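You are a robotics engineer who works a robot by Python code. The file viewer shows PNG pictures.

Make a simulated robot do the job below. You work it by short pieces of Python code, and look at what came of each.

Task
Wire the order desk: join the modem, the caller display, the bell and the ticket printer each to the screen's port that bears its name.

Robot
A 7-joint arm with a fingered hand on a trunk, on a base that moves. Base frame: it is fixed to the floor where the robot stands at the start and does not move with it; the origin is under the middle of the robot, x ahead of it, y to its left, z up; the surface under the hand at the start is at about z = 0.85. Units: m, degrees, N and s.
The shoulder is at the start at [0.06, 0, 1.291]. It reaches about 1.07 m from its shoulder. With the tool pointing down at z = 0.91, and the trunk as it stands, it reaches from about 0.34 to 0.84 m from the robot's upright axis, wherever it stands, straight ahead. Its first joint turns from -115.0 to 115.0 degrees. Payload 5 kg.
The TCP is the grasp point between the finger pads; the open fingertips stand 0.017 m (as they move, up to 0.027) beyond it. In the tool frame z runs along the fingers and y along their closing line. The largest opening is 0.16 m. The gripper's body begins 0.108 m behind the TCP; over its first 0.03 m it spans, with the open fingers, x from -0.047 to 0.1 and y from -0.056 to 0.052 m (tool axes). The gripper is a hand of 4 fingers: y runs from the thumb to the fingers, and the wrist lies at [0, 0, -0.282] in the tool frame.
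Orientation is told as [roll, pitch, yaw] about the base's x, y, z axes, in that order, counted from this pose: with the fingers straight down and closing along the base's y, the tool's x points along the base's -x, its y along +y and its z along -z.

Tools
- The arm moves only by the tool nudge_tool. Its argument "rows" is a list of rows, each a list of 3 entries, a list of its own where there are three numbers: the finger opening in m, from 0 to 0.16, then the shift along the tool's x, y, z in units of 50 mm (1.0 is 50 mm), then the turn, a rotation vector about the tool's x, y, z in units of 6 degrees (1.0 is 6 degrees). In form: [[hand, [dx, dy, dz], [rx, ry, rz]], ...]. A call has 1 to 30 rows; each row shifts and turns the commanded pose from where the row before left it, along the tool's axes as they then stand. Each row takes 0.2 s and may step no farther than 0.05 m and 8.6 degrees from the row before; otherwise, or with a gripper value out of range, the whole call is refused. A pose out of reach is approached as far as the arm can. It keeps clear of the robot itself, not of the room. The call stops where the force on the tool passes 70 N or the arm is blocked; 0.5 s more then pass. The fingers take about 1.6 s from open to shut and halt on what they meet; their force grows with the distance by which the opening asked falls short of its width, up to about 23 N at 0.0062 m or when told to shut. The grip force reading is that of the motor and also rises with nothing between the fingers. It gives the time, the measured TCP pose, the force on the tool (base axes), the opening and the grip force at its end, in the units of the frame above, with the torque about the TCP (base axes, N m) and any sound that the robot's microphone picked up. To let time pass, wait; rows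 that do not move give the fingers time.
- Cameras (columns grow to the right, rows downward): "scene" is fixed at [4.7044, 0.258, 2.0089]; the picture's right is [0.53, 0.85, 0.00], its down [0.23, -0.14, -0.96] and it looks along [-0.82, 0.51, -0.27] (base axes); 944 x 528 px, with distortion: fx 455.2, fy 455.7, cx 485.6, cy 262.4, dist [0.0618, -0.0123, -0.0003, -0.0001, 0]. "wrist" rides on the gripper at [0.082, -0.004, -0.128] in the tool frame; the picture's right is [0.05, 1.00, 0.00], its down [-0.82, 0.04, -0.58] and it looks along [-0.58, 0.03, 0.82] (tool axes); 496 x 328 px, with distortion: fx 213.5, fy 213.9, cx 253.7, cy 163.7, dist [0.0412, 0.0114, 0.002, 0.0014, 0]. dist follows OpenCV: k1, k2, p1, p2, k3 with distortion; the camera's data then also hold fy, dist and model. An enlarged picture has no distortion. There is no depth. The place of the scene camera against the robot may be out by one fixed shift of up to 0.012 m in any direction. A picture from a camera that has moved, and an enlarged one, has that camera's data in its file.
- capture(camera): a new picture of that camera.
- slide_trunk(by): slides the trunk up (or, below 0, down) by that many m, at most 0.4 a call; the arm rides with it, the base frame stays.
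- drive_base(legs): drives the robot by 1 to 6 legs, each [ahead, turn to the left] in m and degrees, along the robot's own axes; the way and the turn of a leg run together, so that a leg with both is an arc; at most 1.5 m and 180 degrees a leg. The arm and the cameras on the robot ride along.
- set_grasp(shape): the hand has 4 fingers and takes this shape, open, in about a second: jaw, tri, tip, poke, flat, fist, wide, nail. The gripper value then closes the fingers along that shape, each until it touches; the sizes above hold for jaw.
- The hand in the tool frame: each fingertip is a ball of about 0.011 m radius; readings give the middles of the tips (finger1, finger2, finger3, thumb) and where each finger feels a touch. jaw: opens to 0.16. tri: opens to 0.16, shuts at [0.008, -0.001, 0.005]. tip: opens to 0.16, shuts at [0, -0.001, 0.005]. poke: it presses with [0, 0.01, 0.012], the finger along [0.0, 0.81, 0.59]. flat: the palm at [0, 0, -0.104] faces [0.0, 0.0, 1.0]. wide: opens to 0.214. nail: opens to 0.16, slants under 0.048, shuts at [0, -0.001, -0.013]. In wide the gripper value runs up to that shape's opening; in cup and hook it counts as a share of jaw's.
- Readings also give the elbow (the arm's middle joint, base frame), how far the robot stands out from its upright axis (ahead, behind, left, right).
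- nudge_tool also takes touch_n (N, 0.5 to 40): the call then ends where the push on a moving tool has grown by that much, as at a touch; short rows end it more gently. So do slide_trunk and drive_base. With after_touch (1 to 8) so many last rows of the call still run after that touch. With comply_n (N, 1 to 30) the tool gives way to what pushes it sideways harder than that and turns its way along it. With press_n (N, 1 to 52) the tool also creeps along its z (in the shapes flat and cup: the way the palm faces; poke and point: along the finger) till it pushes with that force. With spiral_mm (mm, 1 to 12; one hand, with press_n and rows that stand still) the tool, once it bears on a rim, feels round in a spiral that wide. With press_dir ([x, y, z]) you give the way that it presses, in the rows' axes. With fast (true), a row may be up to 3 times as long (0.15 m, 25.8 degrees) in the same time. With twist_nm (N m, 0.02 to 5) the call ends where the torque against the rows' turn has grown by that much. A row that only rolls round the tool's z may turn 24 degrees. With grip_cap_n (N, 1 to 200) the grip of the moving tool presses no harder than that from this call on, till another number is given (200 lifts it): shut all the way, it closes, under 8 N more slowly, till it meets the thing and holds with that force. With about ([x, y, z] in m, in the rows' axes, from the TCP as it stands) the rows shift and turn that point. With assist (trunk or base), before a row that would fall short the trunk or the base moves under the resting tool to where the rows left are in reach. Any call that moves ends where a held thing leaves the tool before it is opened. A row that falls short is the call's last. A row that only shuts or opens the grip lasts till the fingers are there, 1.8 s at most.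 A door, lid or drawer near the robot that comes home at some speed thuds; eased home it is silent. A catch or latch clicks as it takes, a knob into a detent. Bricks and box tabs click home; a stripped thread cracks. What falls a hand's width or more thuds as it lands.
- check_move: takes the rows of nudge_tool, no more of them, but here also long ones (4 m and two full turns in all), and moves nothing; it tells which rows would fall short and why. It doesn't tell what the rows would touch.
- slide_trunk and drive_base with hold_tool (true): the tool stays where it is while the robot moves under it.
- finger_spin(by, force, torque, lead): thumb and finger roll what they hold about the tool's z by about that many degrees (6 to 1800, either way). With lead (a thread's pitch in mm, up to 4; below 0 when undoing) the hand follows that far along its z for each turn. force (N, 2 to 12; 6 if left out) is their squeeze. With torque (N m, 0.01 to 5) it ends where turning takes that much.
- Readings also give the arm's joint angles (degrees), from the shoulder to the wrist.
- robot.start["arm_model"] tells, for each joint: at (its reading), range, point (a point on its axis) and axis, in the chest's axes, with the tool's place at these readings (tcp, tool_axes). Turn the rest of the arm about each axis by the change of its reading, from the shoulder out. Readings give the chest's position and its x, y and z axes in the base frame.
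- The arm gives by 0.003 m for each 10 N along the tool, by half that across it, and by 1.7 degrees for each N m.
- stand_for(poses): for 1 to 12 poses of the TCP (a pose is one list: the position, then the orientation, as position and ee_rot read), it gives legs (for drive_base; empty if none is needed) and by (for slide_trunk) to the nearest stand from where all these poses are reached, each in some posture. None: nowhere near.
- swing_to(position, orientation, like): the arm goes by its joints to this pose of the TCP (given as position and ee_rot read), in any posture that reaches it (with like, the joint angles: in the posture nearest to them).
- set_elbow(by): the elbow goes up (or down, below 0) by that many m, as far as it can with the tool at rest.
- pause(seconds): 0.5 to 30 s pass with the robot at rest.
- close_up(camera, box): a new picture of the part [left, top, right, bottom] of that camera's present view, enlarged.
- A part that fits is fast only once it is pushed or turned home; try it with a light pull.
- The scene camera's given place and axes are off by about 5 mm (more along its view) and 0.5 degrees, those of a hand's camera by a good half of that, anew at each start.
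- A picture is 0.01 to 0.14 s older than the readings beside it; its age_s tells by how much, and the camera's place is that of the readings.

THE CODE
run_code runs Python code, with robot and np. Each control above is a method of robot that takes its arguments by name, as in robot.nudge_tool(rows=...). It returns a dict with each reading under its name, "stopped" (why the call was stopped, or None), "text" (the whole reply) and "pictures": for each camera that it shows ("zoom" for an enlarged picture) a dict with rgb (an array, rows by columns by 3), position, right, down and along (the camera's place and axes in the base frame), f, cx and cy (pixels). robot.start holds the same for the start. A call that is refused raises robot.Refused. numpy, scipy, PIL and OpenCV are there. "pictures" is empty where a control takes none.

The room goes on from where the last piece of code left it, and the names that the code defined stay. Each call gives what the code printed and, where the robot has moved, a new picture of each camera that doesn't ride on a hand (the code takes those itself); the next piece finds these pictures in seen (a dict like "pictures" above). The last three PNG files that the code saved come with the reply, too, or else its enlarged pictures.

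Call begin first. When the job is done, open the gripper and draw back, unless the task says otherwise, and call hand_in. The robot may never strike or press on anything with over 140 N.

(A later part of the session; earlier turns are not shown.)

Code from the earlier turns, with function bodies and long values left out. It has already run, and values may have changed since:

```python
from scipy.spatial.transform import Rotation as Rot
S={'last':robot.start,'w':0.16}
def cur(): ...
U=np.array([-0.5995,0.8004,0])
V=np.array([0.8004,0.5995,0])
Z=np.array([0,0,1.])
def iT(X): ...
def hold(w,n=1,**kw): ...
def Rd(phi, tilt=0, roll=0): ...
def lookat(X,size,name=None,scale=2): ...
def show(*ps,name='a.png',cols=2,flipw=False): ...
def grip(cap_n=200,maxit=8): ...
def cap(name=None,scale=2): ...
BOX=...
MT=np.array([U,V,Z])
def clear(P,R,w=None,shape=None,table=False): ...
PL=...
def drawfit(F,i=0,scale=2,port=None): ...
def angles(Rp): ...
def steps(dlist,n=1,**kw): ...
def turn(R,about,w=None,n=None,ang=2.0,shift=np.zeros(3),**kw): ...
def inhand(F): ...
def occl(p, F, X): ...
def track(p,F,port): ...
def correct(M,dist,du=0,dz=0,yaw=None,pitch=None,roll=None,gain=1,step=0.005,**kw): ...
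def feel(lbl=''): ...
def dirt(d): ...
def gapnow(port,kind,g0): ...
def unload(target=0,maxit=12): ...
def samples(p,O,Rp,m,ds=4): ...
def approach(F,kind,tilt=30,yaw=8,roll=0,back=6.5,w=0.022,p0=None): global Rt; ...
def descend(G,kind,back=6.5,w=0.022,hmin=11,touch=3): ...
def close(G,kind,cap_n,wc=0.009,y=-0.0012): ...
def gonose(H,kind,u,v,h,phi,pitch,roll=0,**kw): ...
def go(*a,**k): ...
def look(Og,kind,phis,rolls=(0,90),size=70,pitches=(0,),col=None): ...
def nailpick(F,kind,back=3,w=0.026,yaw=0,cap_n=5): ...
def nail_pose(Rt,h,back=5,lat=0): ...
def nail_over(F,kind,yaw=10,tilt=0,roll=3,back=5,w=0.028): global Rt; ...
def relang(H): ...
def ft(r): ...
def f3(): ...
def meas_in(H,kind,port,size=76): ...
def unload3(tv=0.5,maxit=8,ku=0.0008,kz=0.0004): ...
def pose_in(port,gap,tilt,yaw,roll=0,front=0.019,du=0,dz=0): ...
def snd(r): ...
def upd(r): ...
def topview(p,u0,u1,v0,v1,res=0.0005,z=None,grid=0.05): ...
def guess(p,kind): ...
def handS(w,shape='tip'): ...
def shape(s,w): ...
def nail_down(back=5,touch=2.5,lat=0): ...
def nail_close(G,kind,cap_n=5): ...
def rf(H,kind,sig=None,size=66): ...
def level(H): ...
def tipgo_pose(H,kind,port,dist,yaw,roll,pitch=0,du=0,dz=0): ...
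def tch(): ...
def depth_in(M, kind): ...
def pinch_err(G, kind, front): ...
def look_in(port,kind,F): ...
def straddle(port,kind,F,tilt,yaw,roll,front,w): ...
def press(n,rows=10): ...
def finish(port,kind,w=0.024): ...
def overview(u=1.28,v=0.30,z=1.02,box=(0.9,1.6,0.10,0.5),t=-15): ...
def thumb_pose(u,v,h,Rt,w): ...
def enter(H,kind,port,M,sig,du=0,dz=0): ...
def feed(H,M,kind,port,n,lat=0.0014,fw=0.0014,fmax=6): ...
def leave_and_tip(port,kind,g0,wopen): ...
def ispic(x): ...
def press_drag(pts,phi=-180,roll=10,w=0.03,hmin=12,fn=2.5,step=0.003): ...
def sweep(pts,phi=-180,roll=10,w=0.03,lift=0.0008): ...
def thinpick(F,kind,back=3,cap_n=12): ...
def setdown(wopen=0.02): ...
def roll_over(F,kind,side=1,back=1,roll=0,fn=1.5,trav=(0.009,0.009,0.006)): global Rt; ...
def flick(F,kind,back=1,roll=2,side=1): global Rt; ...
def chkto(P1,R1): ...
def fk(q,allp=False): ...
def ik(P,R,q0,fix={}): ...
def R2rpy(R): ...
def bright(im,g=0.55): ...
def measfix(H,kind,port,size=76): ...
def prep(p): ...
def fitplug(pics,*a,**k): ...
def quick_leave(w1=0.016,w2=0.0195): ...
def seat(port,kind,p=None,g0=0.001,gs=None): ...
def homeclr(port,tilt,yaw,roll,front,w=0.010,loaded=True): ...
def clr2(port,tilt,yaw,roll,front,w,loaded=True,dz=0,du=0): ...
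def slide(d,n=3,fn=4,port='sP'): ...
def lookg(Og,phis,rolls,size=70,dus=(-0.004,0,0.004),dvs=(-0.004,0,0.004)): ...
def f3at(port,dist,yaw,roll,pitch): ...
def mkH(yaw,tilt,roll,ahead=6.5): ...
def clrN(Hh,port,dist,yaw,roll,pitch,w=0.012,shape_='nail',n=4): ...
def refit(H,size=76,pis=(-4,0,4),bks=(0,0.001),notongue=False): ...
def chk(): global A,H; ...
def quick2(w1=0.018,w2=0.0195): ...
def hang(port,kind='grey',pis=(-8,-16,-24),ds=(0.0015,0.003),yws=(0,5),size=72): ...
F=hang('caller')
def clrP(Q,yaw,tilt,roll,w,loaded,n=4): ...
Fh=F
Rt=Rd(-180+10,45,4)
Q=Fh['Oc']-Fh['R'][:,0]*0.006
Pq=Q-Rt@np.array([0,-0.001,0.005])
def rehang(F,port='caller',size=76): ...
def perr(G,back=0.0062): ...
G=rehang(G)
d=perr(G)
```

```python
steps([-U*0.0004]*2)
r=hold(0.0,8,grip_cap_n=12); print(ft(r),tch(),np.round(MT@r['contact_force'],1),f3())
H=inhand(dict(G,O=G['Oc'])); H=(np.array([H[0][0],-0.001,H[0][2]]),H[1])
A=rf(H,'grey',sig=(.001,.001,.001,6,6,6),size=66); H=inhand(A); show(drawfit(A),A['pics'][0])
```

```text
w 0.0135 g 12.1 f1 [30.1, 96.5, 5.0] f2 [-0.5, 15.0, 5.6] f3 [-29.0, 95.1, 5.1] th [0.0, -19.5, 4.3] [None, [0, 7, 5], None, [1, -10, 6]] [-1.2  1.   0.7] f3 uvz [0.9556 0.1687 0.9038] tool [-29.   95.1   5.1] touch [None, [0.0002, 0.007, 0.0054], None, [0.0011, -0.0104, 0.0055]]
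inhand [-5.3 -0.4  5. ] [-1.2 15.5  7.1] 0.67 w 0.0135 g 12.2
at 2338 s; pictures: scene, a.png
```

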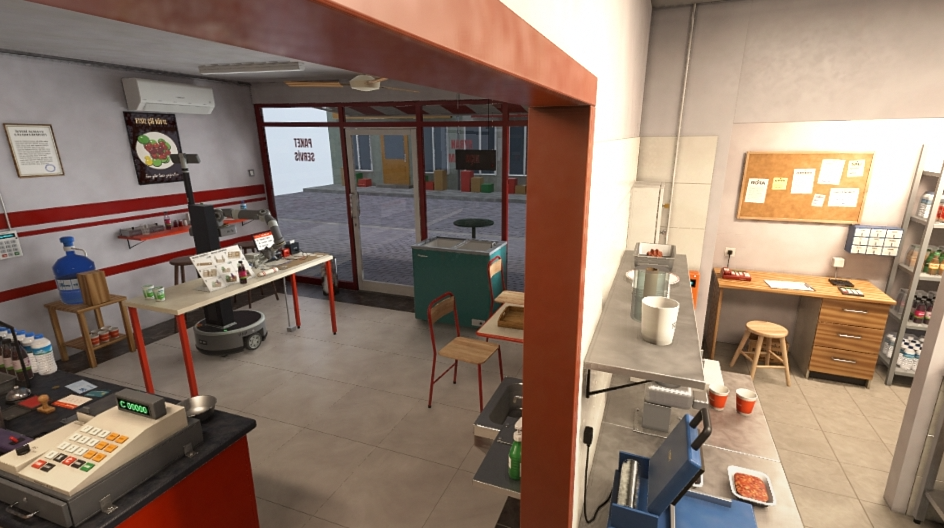

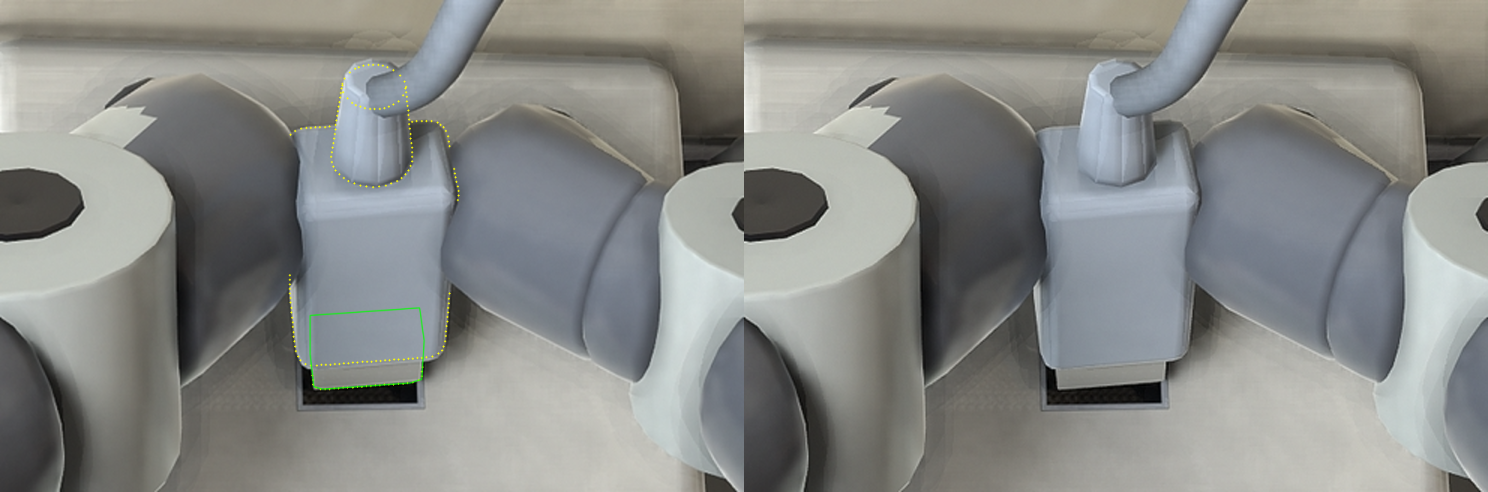

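```python
S['port']='caller'
def chk2(port='caller',pis=(-3,0,4),size=70,notongue=True):
    global H,A
    upd(robot.pause(seconds=0.5)); P,R=cur(); O0=P+R@H[0]; R0_=R@H[1]; Q=P+R@np.array([0,-0.001,0.005]); p=lookat(O0-V*0.003,size); res=[]; S['notongue']=notongue
    try:
        for pi in pis:
            for yw in(0,-3):
                dR=R0_@Rot.from_rotvec(np.radians([0,pi,yw])).as_matrix()@R0_.T
                res.append(fitplug([p],Q+dR@(O0-Q),dR@R0_,'grey',sig=(.0007,.001,.0007,5,6,5),rngs=(8,6,4,3,2,2)))
        A=max(res,key=lambda f:f['score']); A['im']=drawfit(A)
    finally: S['notongue']=False
    H=inhand(A); X,s_=track(p,A,port); A['X']=X; tip=A['O']+A['R'][:,0]*0.022
    print('%.2f'%A['score'],np.round(H[0]*1000,1),relang(H),'plug',angles(A['R']),'tip-port',np.round(MT@(tip-X)*1000,1),'%.2f'%s_,'F',np.round(MT@S['last']['mean force'],1),'g',S['last']['gripper_force'],tch())
hold(0,2,grip_cap_n=6)
steps([(-V*0.002+Z*0.0016+U*0.0002)/3]*3); chk2(); im0=A['im']
show(im0,A['pics'][0])
```

```text
0.78 [-5.  -0.3  6. ] [-1.8 13.6  8.2] plug [-170.3  -31.5   -4.4] tip-port [-0.4  1.2  1. ] 0.68 F [-0.3  5.5 -2.3] g 5.4 [None, [-1, 7, 6], None, [1, -9, 5]]
at 2341 s; pictures: scene, a.png
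```

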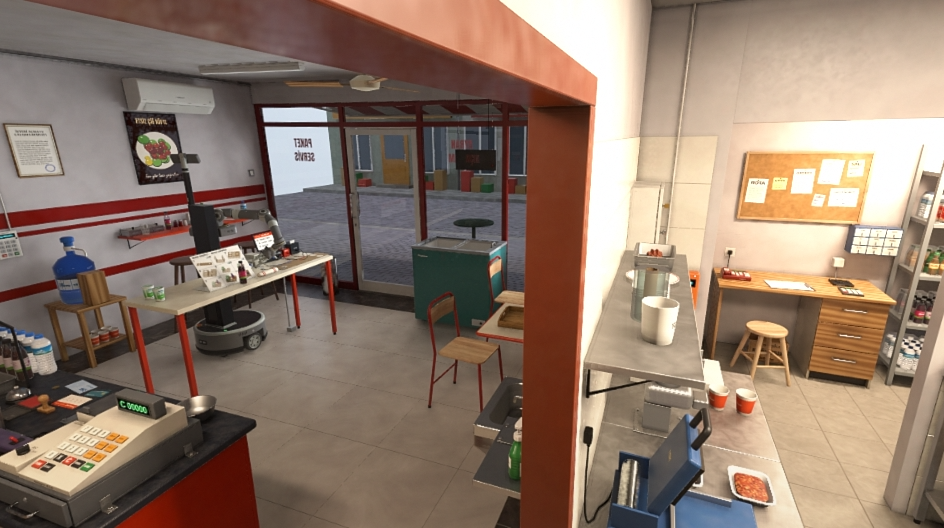

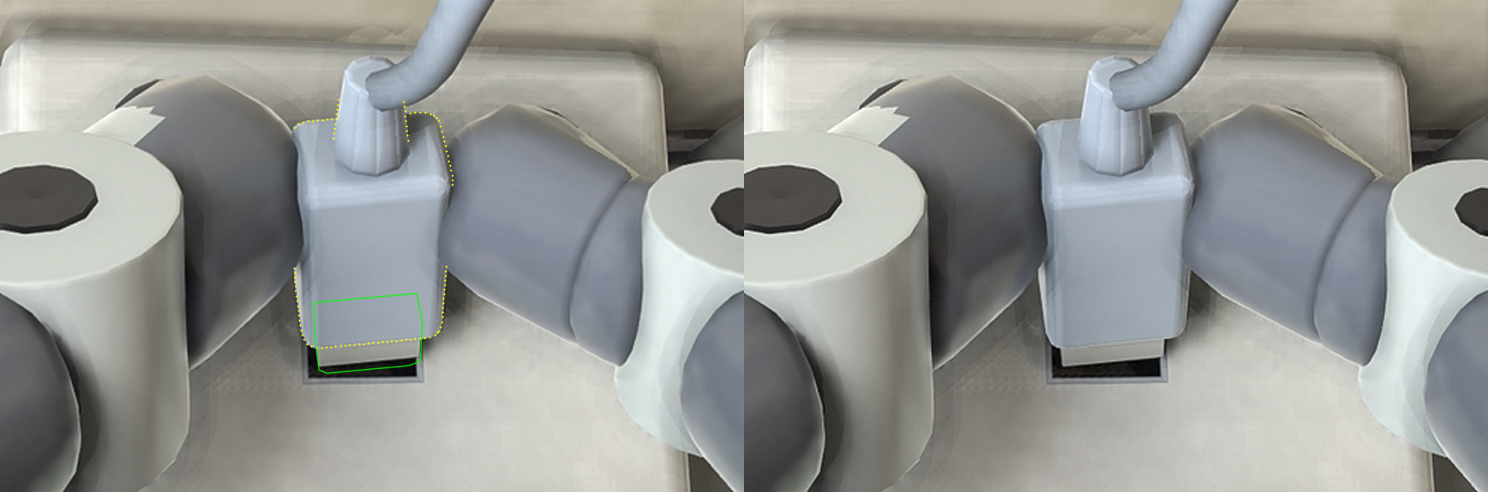

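```python
steps([V*0.0004]*2)
r=steps([Z*0.0006-U*0.0001]*8,press_n=2.5,press_dir=dirt(-V)); print(r['stopped'],iT(cur()[0]))
chk2(pis=(0,5,10)); show(A['im'],A['pics'][0])
```

```text
None [1.0528 0.1769 0.8845]
0.66 [-5.3 -0.4  7.1] [-0.2 21.1  7. ] plug [-171.4  -24.3   -2.7] tip-port [-0.3  0.7  2. ] 0.89 F [ 0.5  3.1 -2.3] g 5.5 [None, [0, 7, 4], None, [1, -9, 5]]
at 2344 s; pictures: scene, a.png
```

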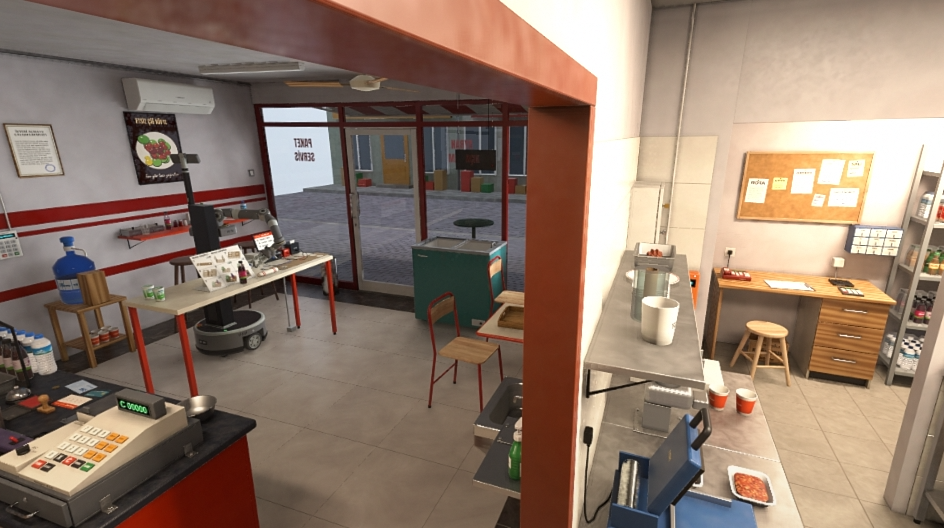

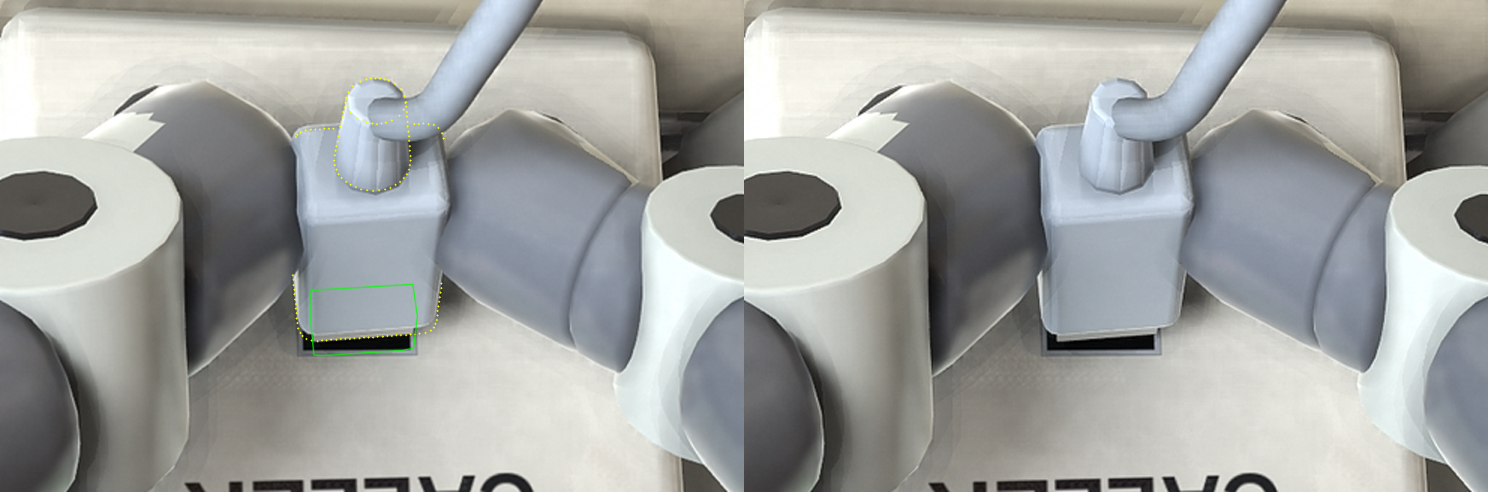

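```python
r=steps([Z*0.0006-U*0.00015]*8,press_n=3,press_dir=dirt(-V)); print(r['stopped'],iT(cur()[0]))
chk2(pis=(4,8,12,15)); print(f3()); show(A['im'],A['pics'][0])
```

```text
None [1.0502 0.1765 0.8911]
0.66 [-3.8 -0.9  8. ] [ 3.3 35.5  6.1] plug [-174.   -10.4   -1.7] tip-port [-0.7 -1.1  0.6] 0.90 F [ 1.3  2.2 -1.8] g 6.4 [None, [0, 7, 5], None, [0, -9, 5]]
f3 uvz [0.9537 0.1693 0.9147] tool [-29.   95.1   5.1] touch [None, [0.0004, 0.007, 0.0048], None, [0.0001, -0.0094, 0.0053]]
at 2346 s; pictures: scene, a.png
```

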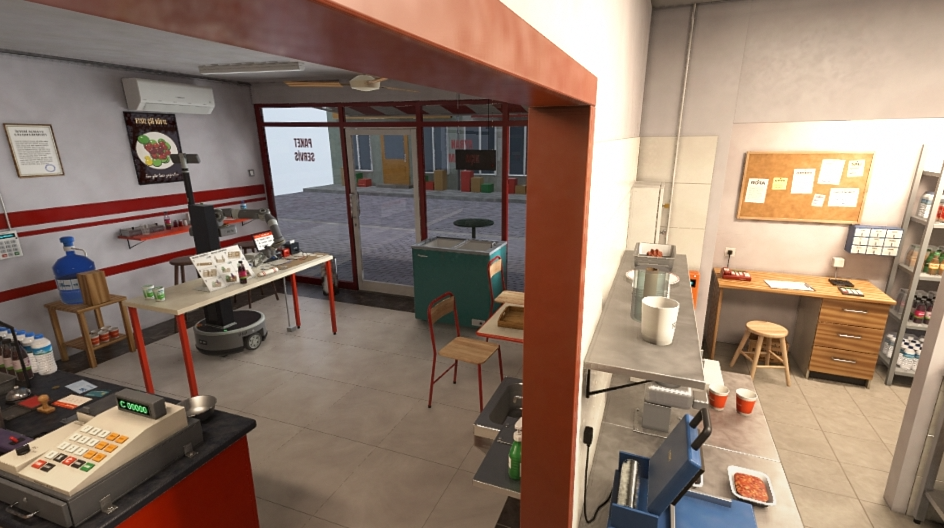

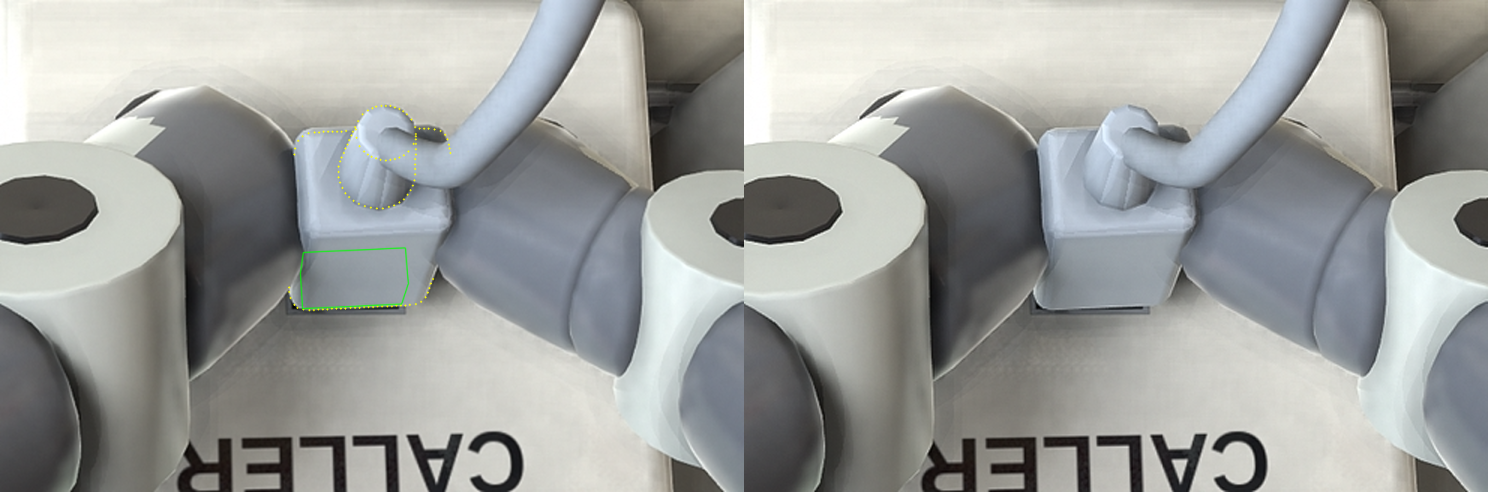

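```python
P,R=cur(); ab=R.T@(A['X']-P)
Rn=Rd(-180+9.5,37,4.5)
r=turn(Rn,ab,n=6); print(r['stopped'])
chk2(pis=(-3,0,3)); print(f3())
for yw in(0,3,6):
    print('sC entry',yw,clrN(H,'sC',-0.005,yw,-3,0,w=0.0135,shape_='tip'))
for hy,ht,hr in((8,33,-3),(8,33,0),(10,35,-2),(10,35,-5)):
    print(hy,ht,hr,'home',clr2('sC',ht,hy,hr,0.0195,0.0135)[:4])
show(A['im'],A['pics'][0])
```

```text
None
0.61 [-3.2 -0.9  7.1] [ 3.4 36.6  4.2] plug [-174.4   -2.2   -0.8] tip-port [-0.7 -1.2  0.8] 0.88 F [ 0.7  2.  -0.7] g 5.5 [None, [0, 7, 5], None, [0, -9, 4]]
f3 uvz [0.953  0.1657 0.9153] tool [-29.   95.1   5.1] touch [None, [-0.0004, 0.0067, 0.0049], None, [-0.0004, -0.009, 0.0045]]
sC entry 0 [(-8.8, 'f3-caller'), (-3.7, 'thumb-plug_sM'), (7.3, 'thumb-sbase'), (10.4, 'f2-sbase')]
sC entry 3 [(-5.3, 'thumb-plug_sM'), (-3.7, 'f3-caller'), (6.3, 'thumb-sbase'), (11.3, 'f2-sbase')]
sC entry 6 [(-6.3, 'thumb-plug_sM'), (1.4, 'f3-caller'), (5.2, 'thumb-sbase'), (12.2, 'f2-sbase')]
8 33 -3 home [(-2.5, 'f3-caller'), (-1.3, 'thumb-plug_sM'), (4.2, 'thumb-sbase'), (8.2, 'f1-table')]
8 33 0 home [(-3.1, 'thumb-plug_sM'), (-2.6, 'f3-caller'), (4.2, 'thumb-sbase'), (10.4, 'f2-sbase')]
10 35 -2 home [(-2.3, 'thumb-plug_sM'), (1.6, 'f3-caller'), (3.6, 'thumb-sbase'), (9.0, 'f1-table')]
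10 35 -5 home [(-0.4, 'thumb-plug_sM'), (1.7, 'f3-caller'), (3.6, 'thumb-sbase'), (4.0, 'f1-table')]
at 2348 s; pictures: scene, a.png
```

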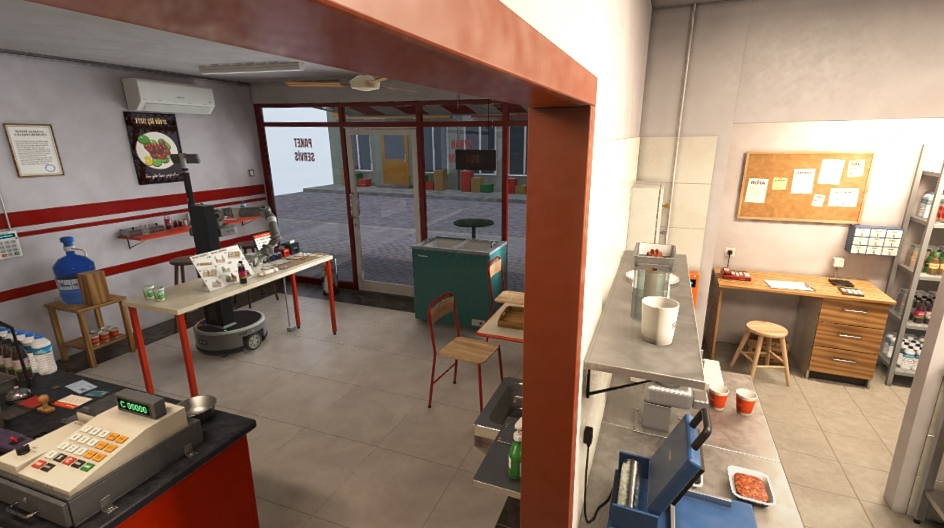

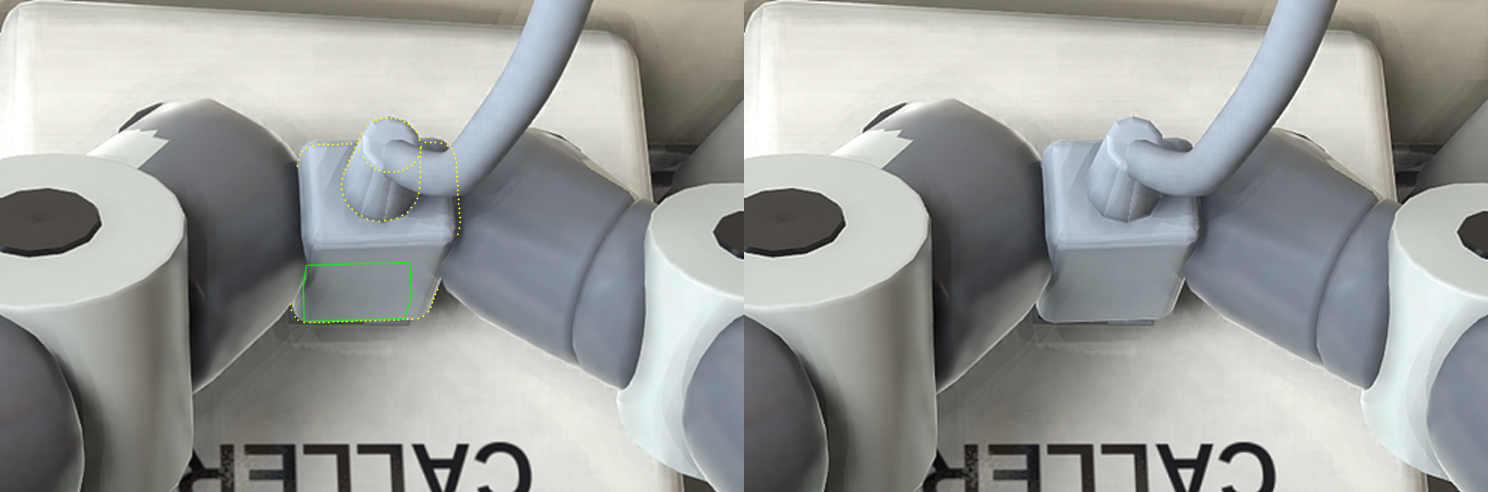

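```python
hold(0,4,grip_cap_n=15)
v0=iT(cur()[0])[1]
r=steps([-U*0.0003]*4+[np.zeros(3)]*2,press_n=5,press_dir=dirt(-V)); print(r['stopped'],iT(cur()[0]),(iT(cur()[0])[1]-v0)*1000,snd(r))
chk2(pis=(-3,0,3)); print(f3()); show(A['im'],A['pics'][0])
```

```text
None [1.0489 0.1764 0.8944] -0.09948999999992436 []
0.58 [-3.2 -0.9  6.3] [ 4.2 39.9  1.4] plug [-175.3   -1.7   -0.4] tip-port [-0.7 -1.7  0.9] 0.86 F [ 3.1  4.  -0.4] g 15.7 [None, [0, 7, 6], None, [0, -10, 4]]
f3 uvz [0.9528 0.1648 0.9159] tool [-29.9  94.5   4.3] touch [None, [0.0004, 0.0073, 0.0056], None, [-0.0001, -0.0097, 0.0043]]
at 2351 s; pictures: scene, a.png
```

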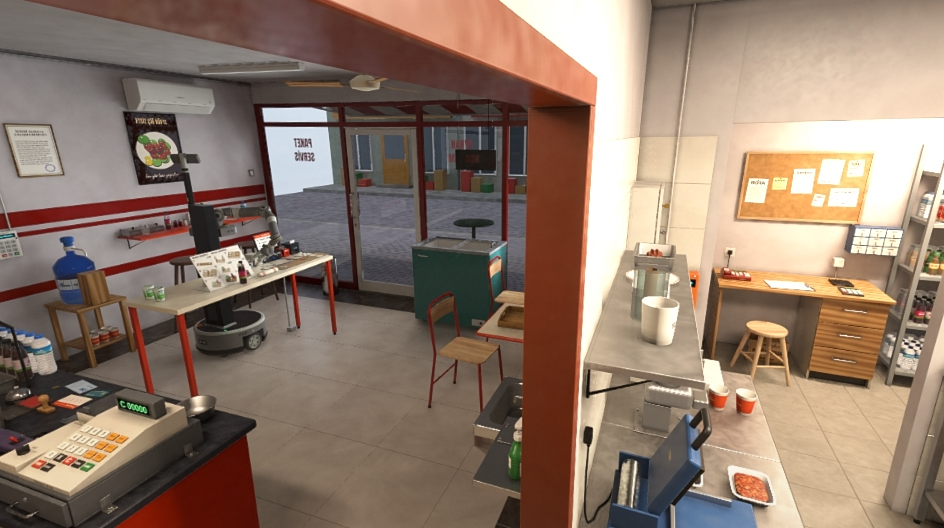

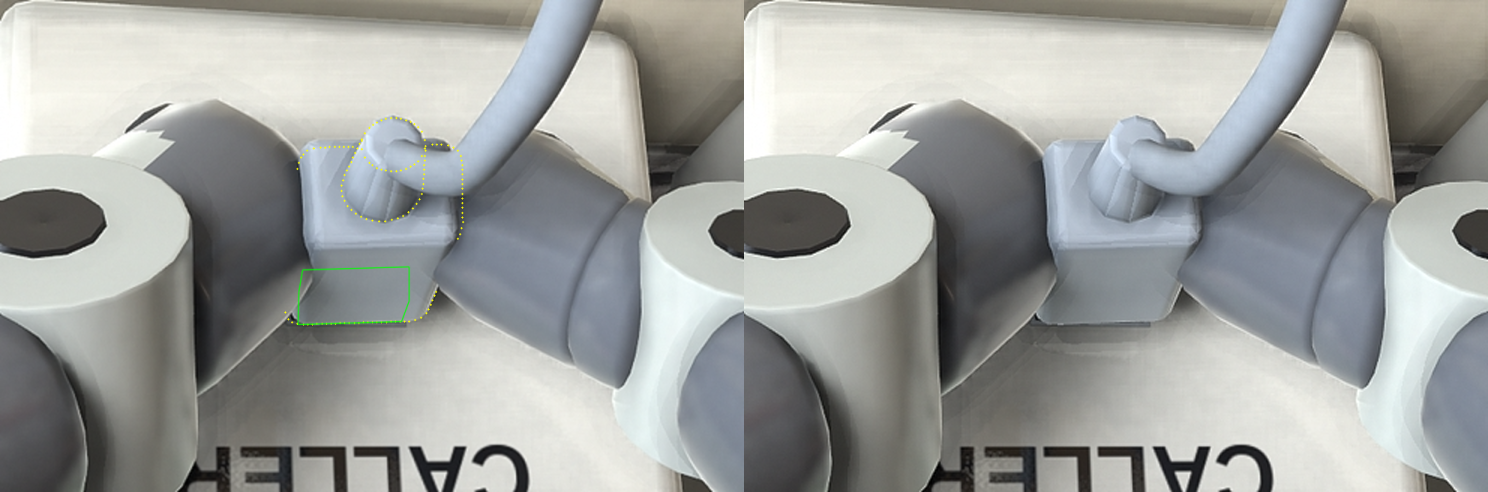

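```python
hold(0,3,grip_cap_n=200)
r=press(8,6); print(f3(),angles(cur()[1]) if False else '')
r=press(9,5); print(f3())
upd(robot.pause(seconds=0.5)); print(np.round(MT@S['last']['mean force'],1))
show(lookat(cur()[0]-V*0.01,70),cols=1)
```

```text
press 8 None [ 3.6  6.2 -0.9] [1.0491 0.1734 0.8951] w 0.012 [None, [0, 7, 5], None, [0, -9, 6]] []
f3 uvz [0.9529 0.1618 0.9164] tool [-29.9  94.5   4.3] touch [None, [-0.0004, 0.0068, 0.0052], None, [-0.0003, -0.0087, 0.0056]] 
press 9 None [ 3.1  8.3 -1.5] [1.0512 0.1743 0.8938] w 0.0121 [None, [0, 7, 5], None, [-1, -10, 5]] []
f3 uvz [0.955  0.1628 0.9154] tool [-29.9  94.5   4.3] touch [None, [-0.0004, 0.007, 0.0053], None, [-0.0006, -0.0096, 0.0052]]
[ 3.   7.8 -0.8]
at 2355 s; pictures: scene, a.png
```

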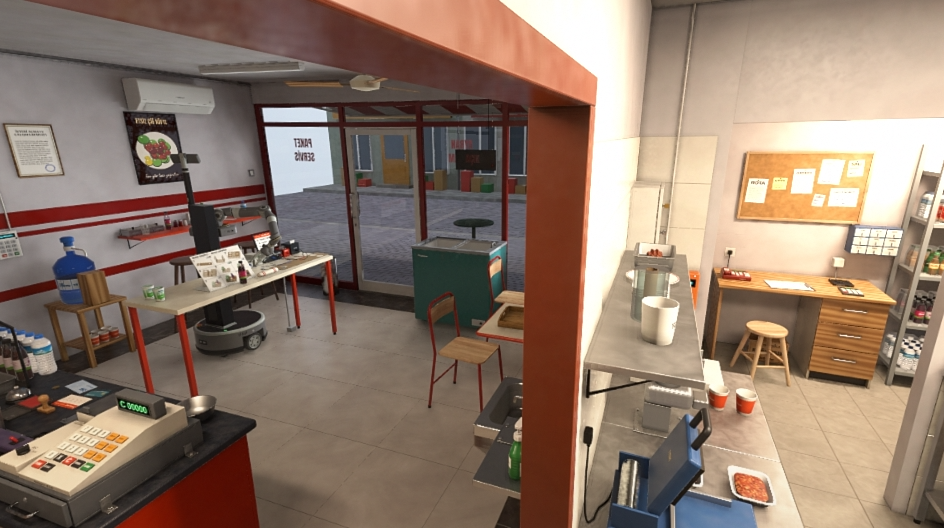

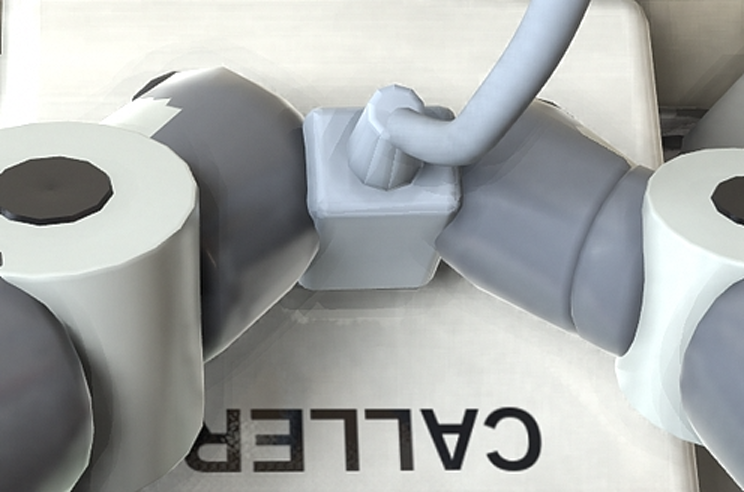

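```python
unload3(1)
hold(0.016,3); r=hold(0.028,4); print(tch(),ft(r),np.round(MT@r['contact_force'],1))
up=np.cross(-V,cur()[1][:,1]); up*=np.sign(up[2])
r=steps([V*0.002+up*0.005]*7); print(tch())
go(1.05,0.212,0.93,Rd(-178,5),w=0.045,margin=0.003,ang=6); upd(robot.pause(seconds=0.5))
F=seat('caller','grey',g0=0.0045); show(F['im'],F['pics'][0])
```

```text
unload [1.0512 0.1745 0.8931] [-0.1  1.6  0.6]
[None, None, None, None] w 0.0270 g 0.0 f1 [31.0, 124.9, -14.9] f2 [0.2, 25.2, 7.0] f3 [-29.6, 123.1, -12.0] th [-0.1, -27.1, 3.9] [ 0.2 -0.9 -0.5]
[None, None, None, None]
go [1.052  0.2132 0.9318] clr 0.0212 thumb caller F [0.1, 0.0, 0.4] J [42, 72, -65, 110, 54, 75, 14]  
[np.float32(0.77), np.float32(0.69), np.float32(0.6), np.float32(0.59), np.float32(0.43), np.float32(0.41), np.float32(0.41), np.float32(0.4), np.float32(0.36), np.float32(0.33), np.float32(0.33), np.float32(0.21)]
caller gap body-face mm 5.85 ray shift -0.2 [-173.4   -6.7   -0.1] 0.77 0.96 port [1.0488 0.1475 0.8911]
at 2370 s; pictures: scene, a.png
```

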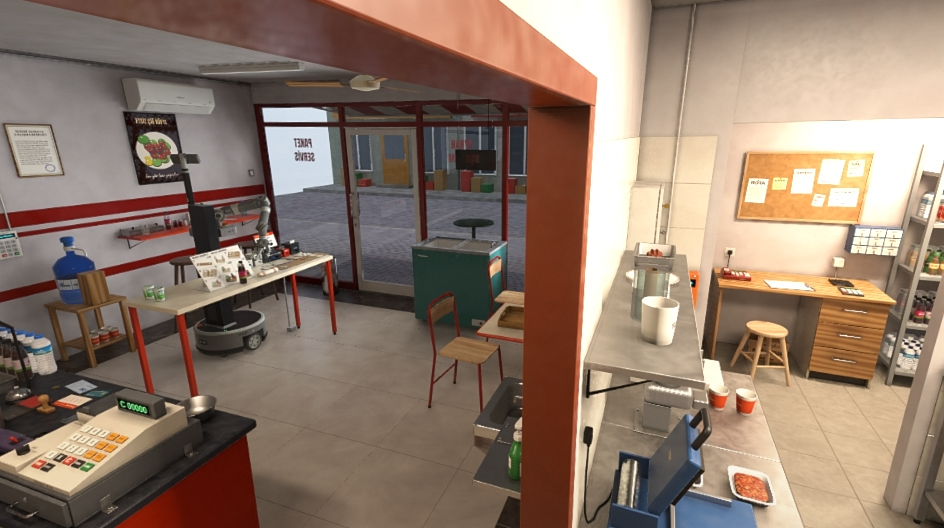

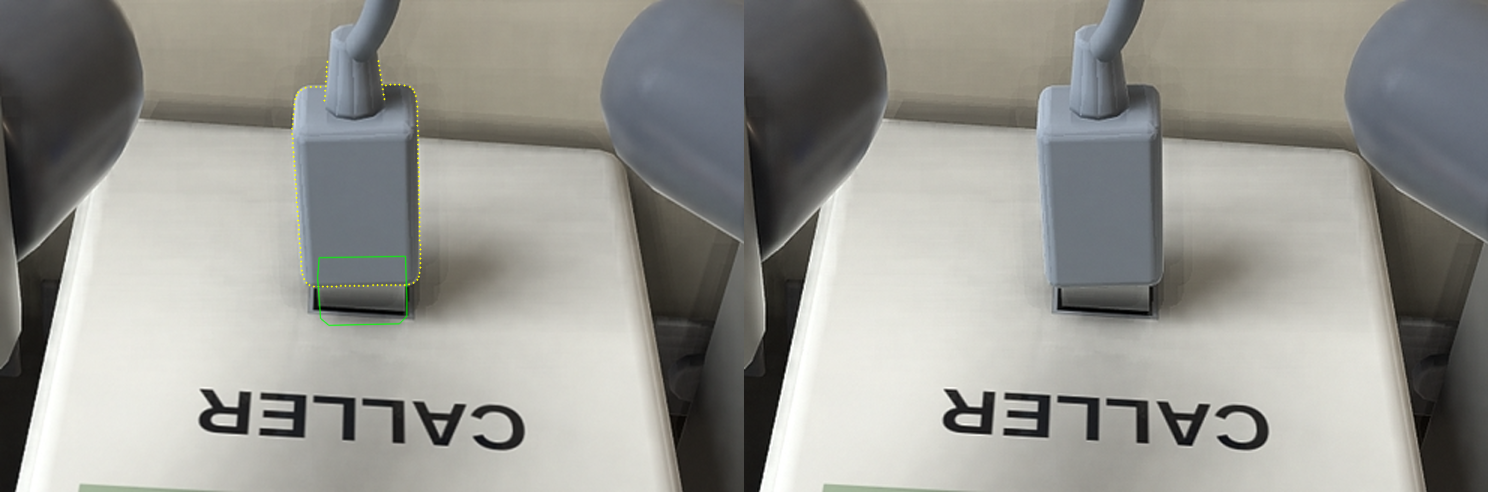

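```python
Q=F['Oc']-F['R'][:,0]*0.0075+Z*0.0005
for yaw,tilt,roll in((13.5,36,-3),(13.5,36,-4),(14,38,-3)):
    print(yaw,tilt,roll,'open',clrP(Q,yaw,tilt,roll,0.028,False,2),'shut',clrP(Q,yaw,tilt,roll,0.012,True,3))
G=straddle('caller','grey',F,tilt=36,yaw=13.5,roll=-3.5,front=0.0205,w=0.028)
show(G['im'],G['pics'][0])
```

```text
13.5 36 -3 open [(6.6, 'thumb', 'caller'), (12.0, 'f3', 'plug_modem')] shut [(-0.0, 'f3', 'plug_modem'), (5.6, 'f1', 'table'), (8.4, 'thumb', 'caller')]
13.5 36 -4 open [(6.6, 'thumb', 'caller'), (10.5, 'f3', 'plug_modem')] shut [(-0.8, 'f3', 'plug_modem'), (3.9, 'f1', 'table'), (8.4, 'thumb', 'caller')]
14 38 -3 open [(6.4, 'thumb', 'caller'), (13.8, 'f3', 'plug_modem')] shut [(0.5, 'f3', 'plug_modem'), (4.7, 'f1', 'table'), (8.3, 'thumb', 'caller')]
home clearance [(-0.0006, 'f3', 'plug_modem'), (0.0026, 'thumb', 'caller'), (0.0043, 'f1', 'table')]
go [1.0489 0.1844 0.9249] clr 0.0126 thumb caller F [0.4, -0.5, 0.5] J [54, 78, -56, 84, 14, 102, 13]  
go [1.0503 0.1797 0.9032] clr 0.0085 thumb caller F [-0.7, 0.4, 0.3] J [53, 81, -56, 84, 17, 101, 13]  
plug [1.0496 0.1664 0.8887] [-173.8   -6.9    0.1] 0.75 0.86 ray 2.4 port [1.0477 0.1475 0.8908]
move [ -0.4  -2.8 -11.8]
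plug [1.0504 0.1664 0.8889] [-173.8   -6.5   -0. ] 0.77 0.91 ray 2.3 port [1.0484 0.1475 0.8911]
rest [ 0.7  1.1 -0.7] [None, None, None, None]
at 2376 s; pictures: scene, a.png
```

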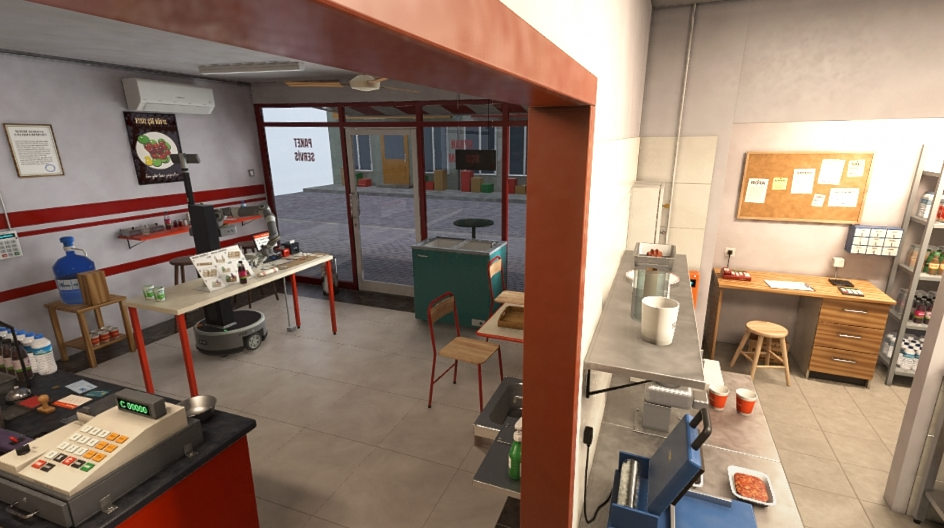

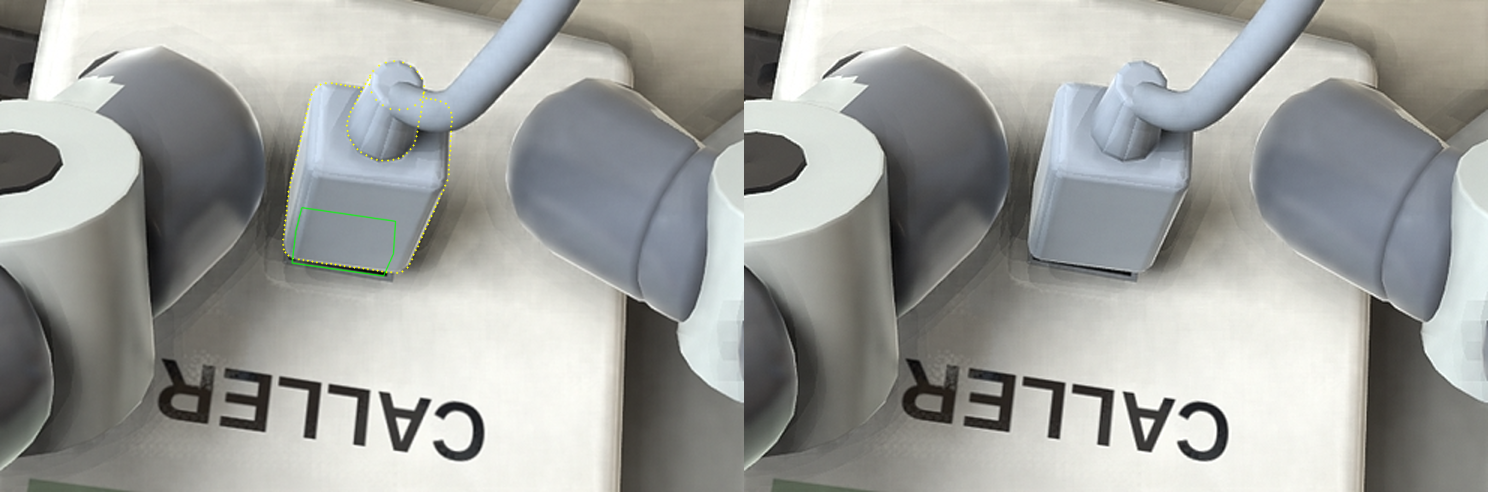

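```python
H=inhand(dict(G,O=G['Oc']))
P,R=cur(); H=(R.T@(G['Oc']-P),R.T@G['R']); print(np.round(H[0]*1000,1),relang(H))
grip(200); unload3(0)
print(f3())
a=G['R'][:,0]
r=steps([-a*0.001]*7); print(r['stopped'],np.round(MT@r['contact_force'],1))
r=steps([V*0.005+Z*0.002+U*0.002]*5)
go(1.10,0.235,0.915,Rd(-169,8),margin=0.002,ang=5)
A=rf(H,'grey',sig=(.001,.001,.001,5,5,5),size=60); H=inhand(A); show(drawfit(A),A['pics'][0])
```

```text
[-7.4 -1.3  8.4] [ 7.7 29.5 -2.5]
grip 0.0116 22.9 [[0.0303, 0.0948, 0.0053], [-0.0004, 0.0145, 0.0063], [-0.0299, 0.1028, 0.0016], [-0.0002, -0.0192, 0.0036]] [None, [0.0007, 0.0072, 0.005], [-0.026, 0.1039, 0.009], [-0.0012, -0.0094, 0.004]]
unload [1.0513 0.1767 0.8929] [ 0.6 -0.7  0.6]
f3 uvz [0.9462 0.1761 0.9031] tool [-29.5 101.4   1.8] touch [None, [0.001, 0.0066, 0.0052], [-0.0264, 0.1052, 0.0102], [-0.0008, -0.0089, 0.004]]
None [ 0.1  0.6 -0.7]
go [1.1012 0.2344 0.914 ] clr 0.0314 f3 plug_modem F [-1.2, 0.0, 0.0] J [40, 74, -62, 102, 50, 77, 16]  
inhand [-6.  -1.2  6.7] [ 6.2 29.8  0.1] 0.73 w 0.0116 g 22.9
at 2386 s; pictures: scene, a.png
```

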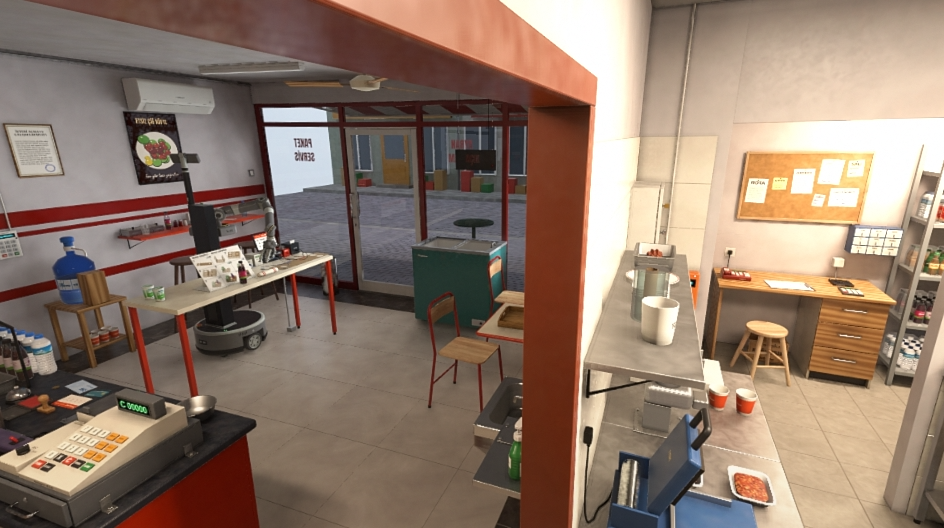

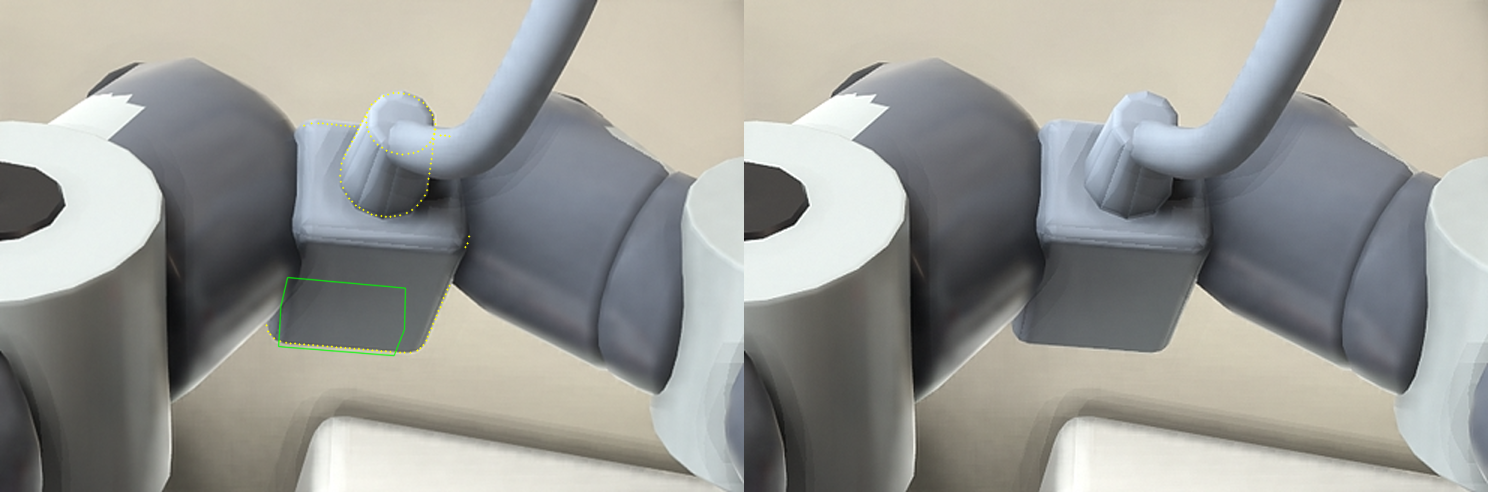

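```python
S['notongue']=True
try: A=rf(H,'grey',sig=(.001,.001,.001,5,5,5),size=60)
finally: S['notongue']=False
H=inhand(A); camT=np.array([0.082,-0.004,-0.128]); ray=H[0]-camT; ray/=np.linalg.norm(ray)
H=(H[0]+ray*0.0015,H[1]); print(np.round(H[0]*1000,1),relang(H),ft(S['last']))
for yw,ro,pi in((3,-3,-3),(4,-4,-3),(3,-5,-3)):
    print(yw,ro,pi,clrN(H,'sC',-0.004,yw,ro,pi,w=0.012,shape_='tip'))
P,R=tipgo_pose(H,'grey','sC',0.03,3,-4,-3,dz=0.006); go(*iT(P),R,margin=0.002,ang=5)
P,R=tipgo_pose(H,'grey','sC',0.014,3,-4,-3,dz=0.001); go(*iT(P),R,margin=-0.003,step=0.004)
M=measfix(H,'grey','sC'); print(f3()); show(M['im'],cap())
```

```text
inhand [-5.1 -1.2  5.4] [ 6.4 30.2 -0.1] 0.73 w 0.0116 g 22.6
[-5.9 -1.2  6.6] [ 6.4 30.2 -0.1] w 0.0116 g 22.6 f1 [30.3, 94.8, 5.3] f2 [-0.4, 14.5, 6.3] f3 [-30.2, 98.9, 3.5] th [0.6, -18.0, 2.8]
3 -3 -3 [(-3.8, 'thumb-plug_sM'), (3.0, 'f3-caller'), (7.4, 'thumb-sbase'), (14.0, 'f2-sbase')]
4 -4 -3 [(-3.6, 'thumb-plug_sM'), (4.6, 'f3-caller'), (7.0, 'thumb-sbase'), (14.3, 'f2-sbase')]
3 -5 -3 [(-2.5, 'thumb-plug_sM'), (2.8, 'f3-caller'), (7.4, 'thumb-sbase'), (14.0, 'f2-sbase')]
go [1.1474 0.2094 0.8966] clr 0.0186 thumb plug_sM F [0.3, 0.0, 0.8] J [50, 81, -54, 78, 21, 105, 23]  
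go [1.1469 0.1913 0.8922] clr 0.0046 thumb plug_sM F [-0.4, 0.5, -0.4] J [48, 80, -53, 82, 22, 103, 22]  
port [1.1449 0.1475 0.8902] 0.89 | tip-port du,dv,dz mm [ 1.15 12.3   1.67] | plug [-177.4   -3.5   -3.9] 0.70 F [-0.1  0.2 -0.3] w 0.0117
f3 uvz [1.0441 0.1798 0.8981] tool [-30.2  98.9   3.5] touch [None, [0.001, 0.0071, 0.005], None, [-0.0011, -0.0091, 0.0038]]
at 2390 s; pictures: scene, a.png
```

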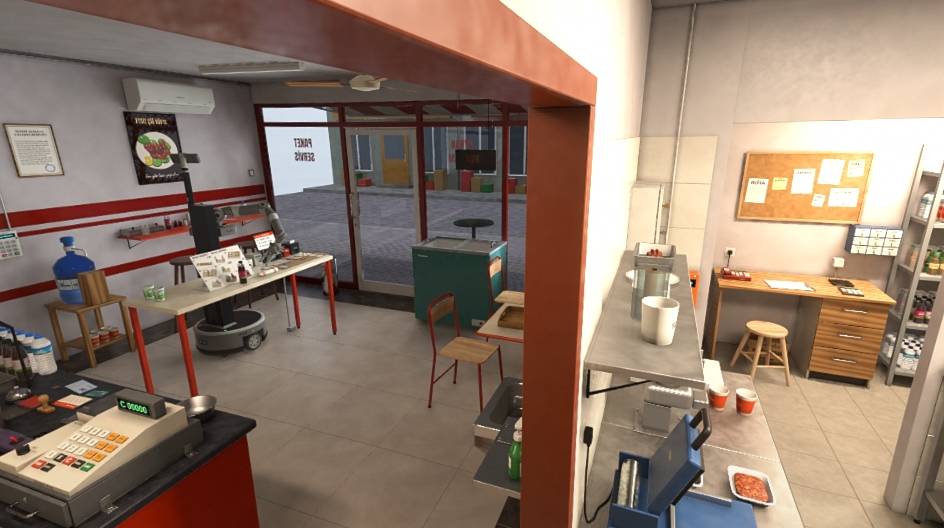

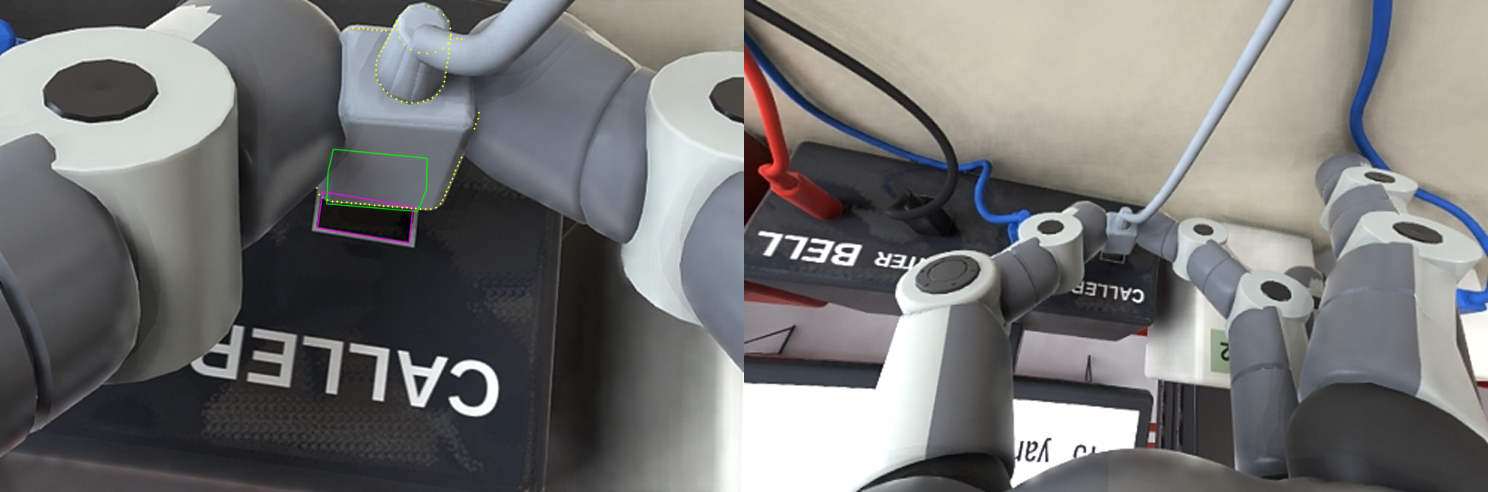

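```python
correct(M,0.008,yaw=3,roll=-4,pitch=-3,touch_n=3)
M=measfix(H,'grey','sC'); print(tch()); im0=M['im']
correct(M,0.003,touch_n=3)
M=measfix(H,'grey','sC'); print(f3()); show(im0,M['im'])
```

```text
port [1.1452 0.1475 0.8913] 0.91 | tip-port du,dv,dz mm [-0.22  7.48 -0.35] | plug [-176.8   -3.    -3.7] 0.70 F [ 0.   0.4 -0.2] w 0.0117
[None, [1, 7, 5], None, [0, -9, 4]]
port [1.1446 0.1475 0.891 ] 0.87 | tip-port du,dv,dz mm [0.6  3.58 0.31] | plug [-176.8   -2.8   -3.7] 0.72 F [0.2 0.2 0.3] w 0.0117
f3 uvz [1.0436 0.1714 0.8976] tool [-30.2  98.9   3.5] touch [None, [0.0006, 0.0072, 0.0047], None, [-0.0008, -0.0081, 0.0043]]
at 2392 s; pictures: scene, a.png
```

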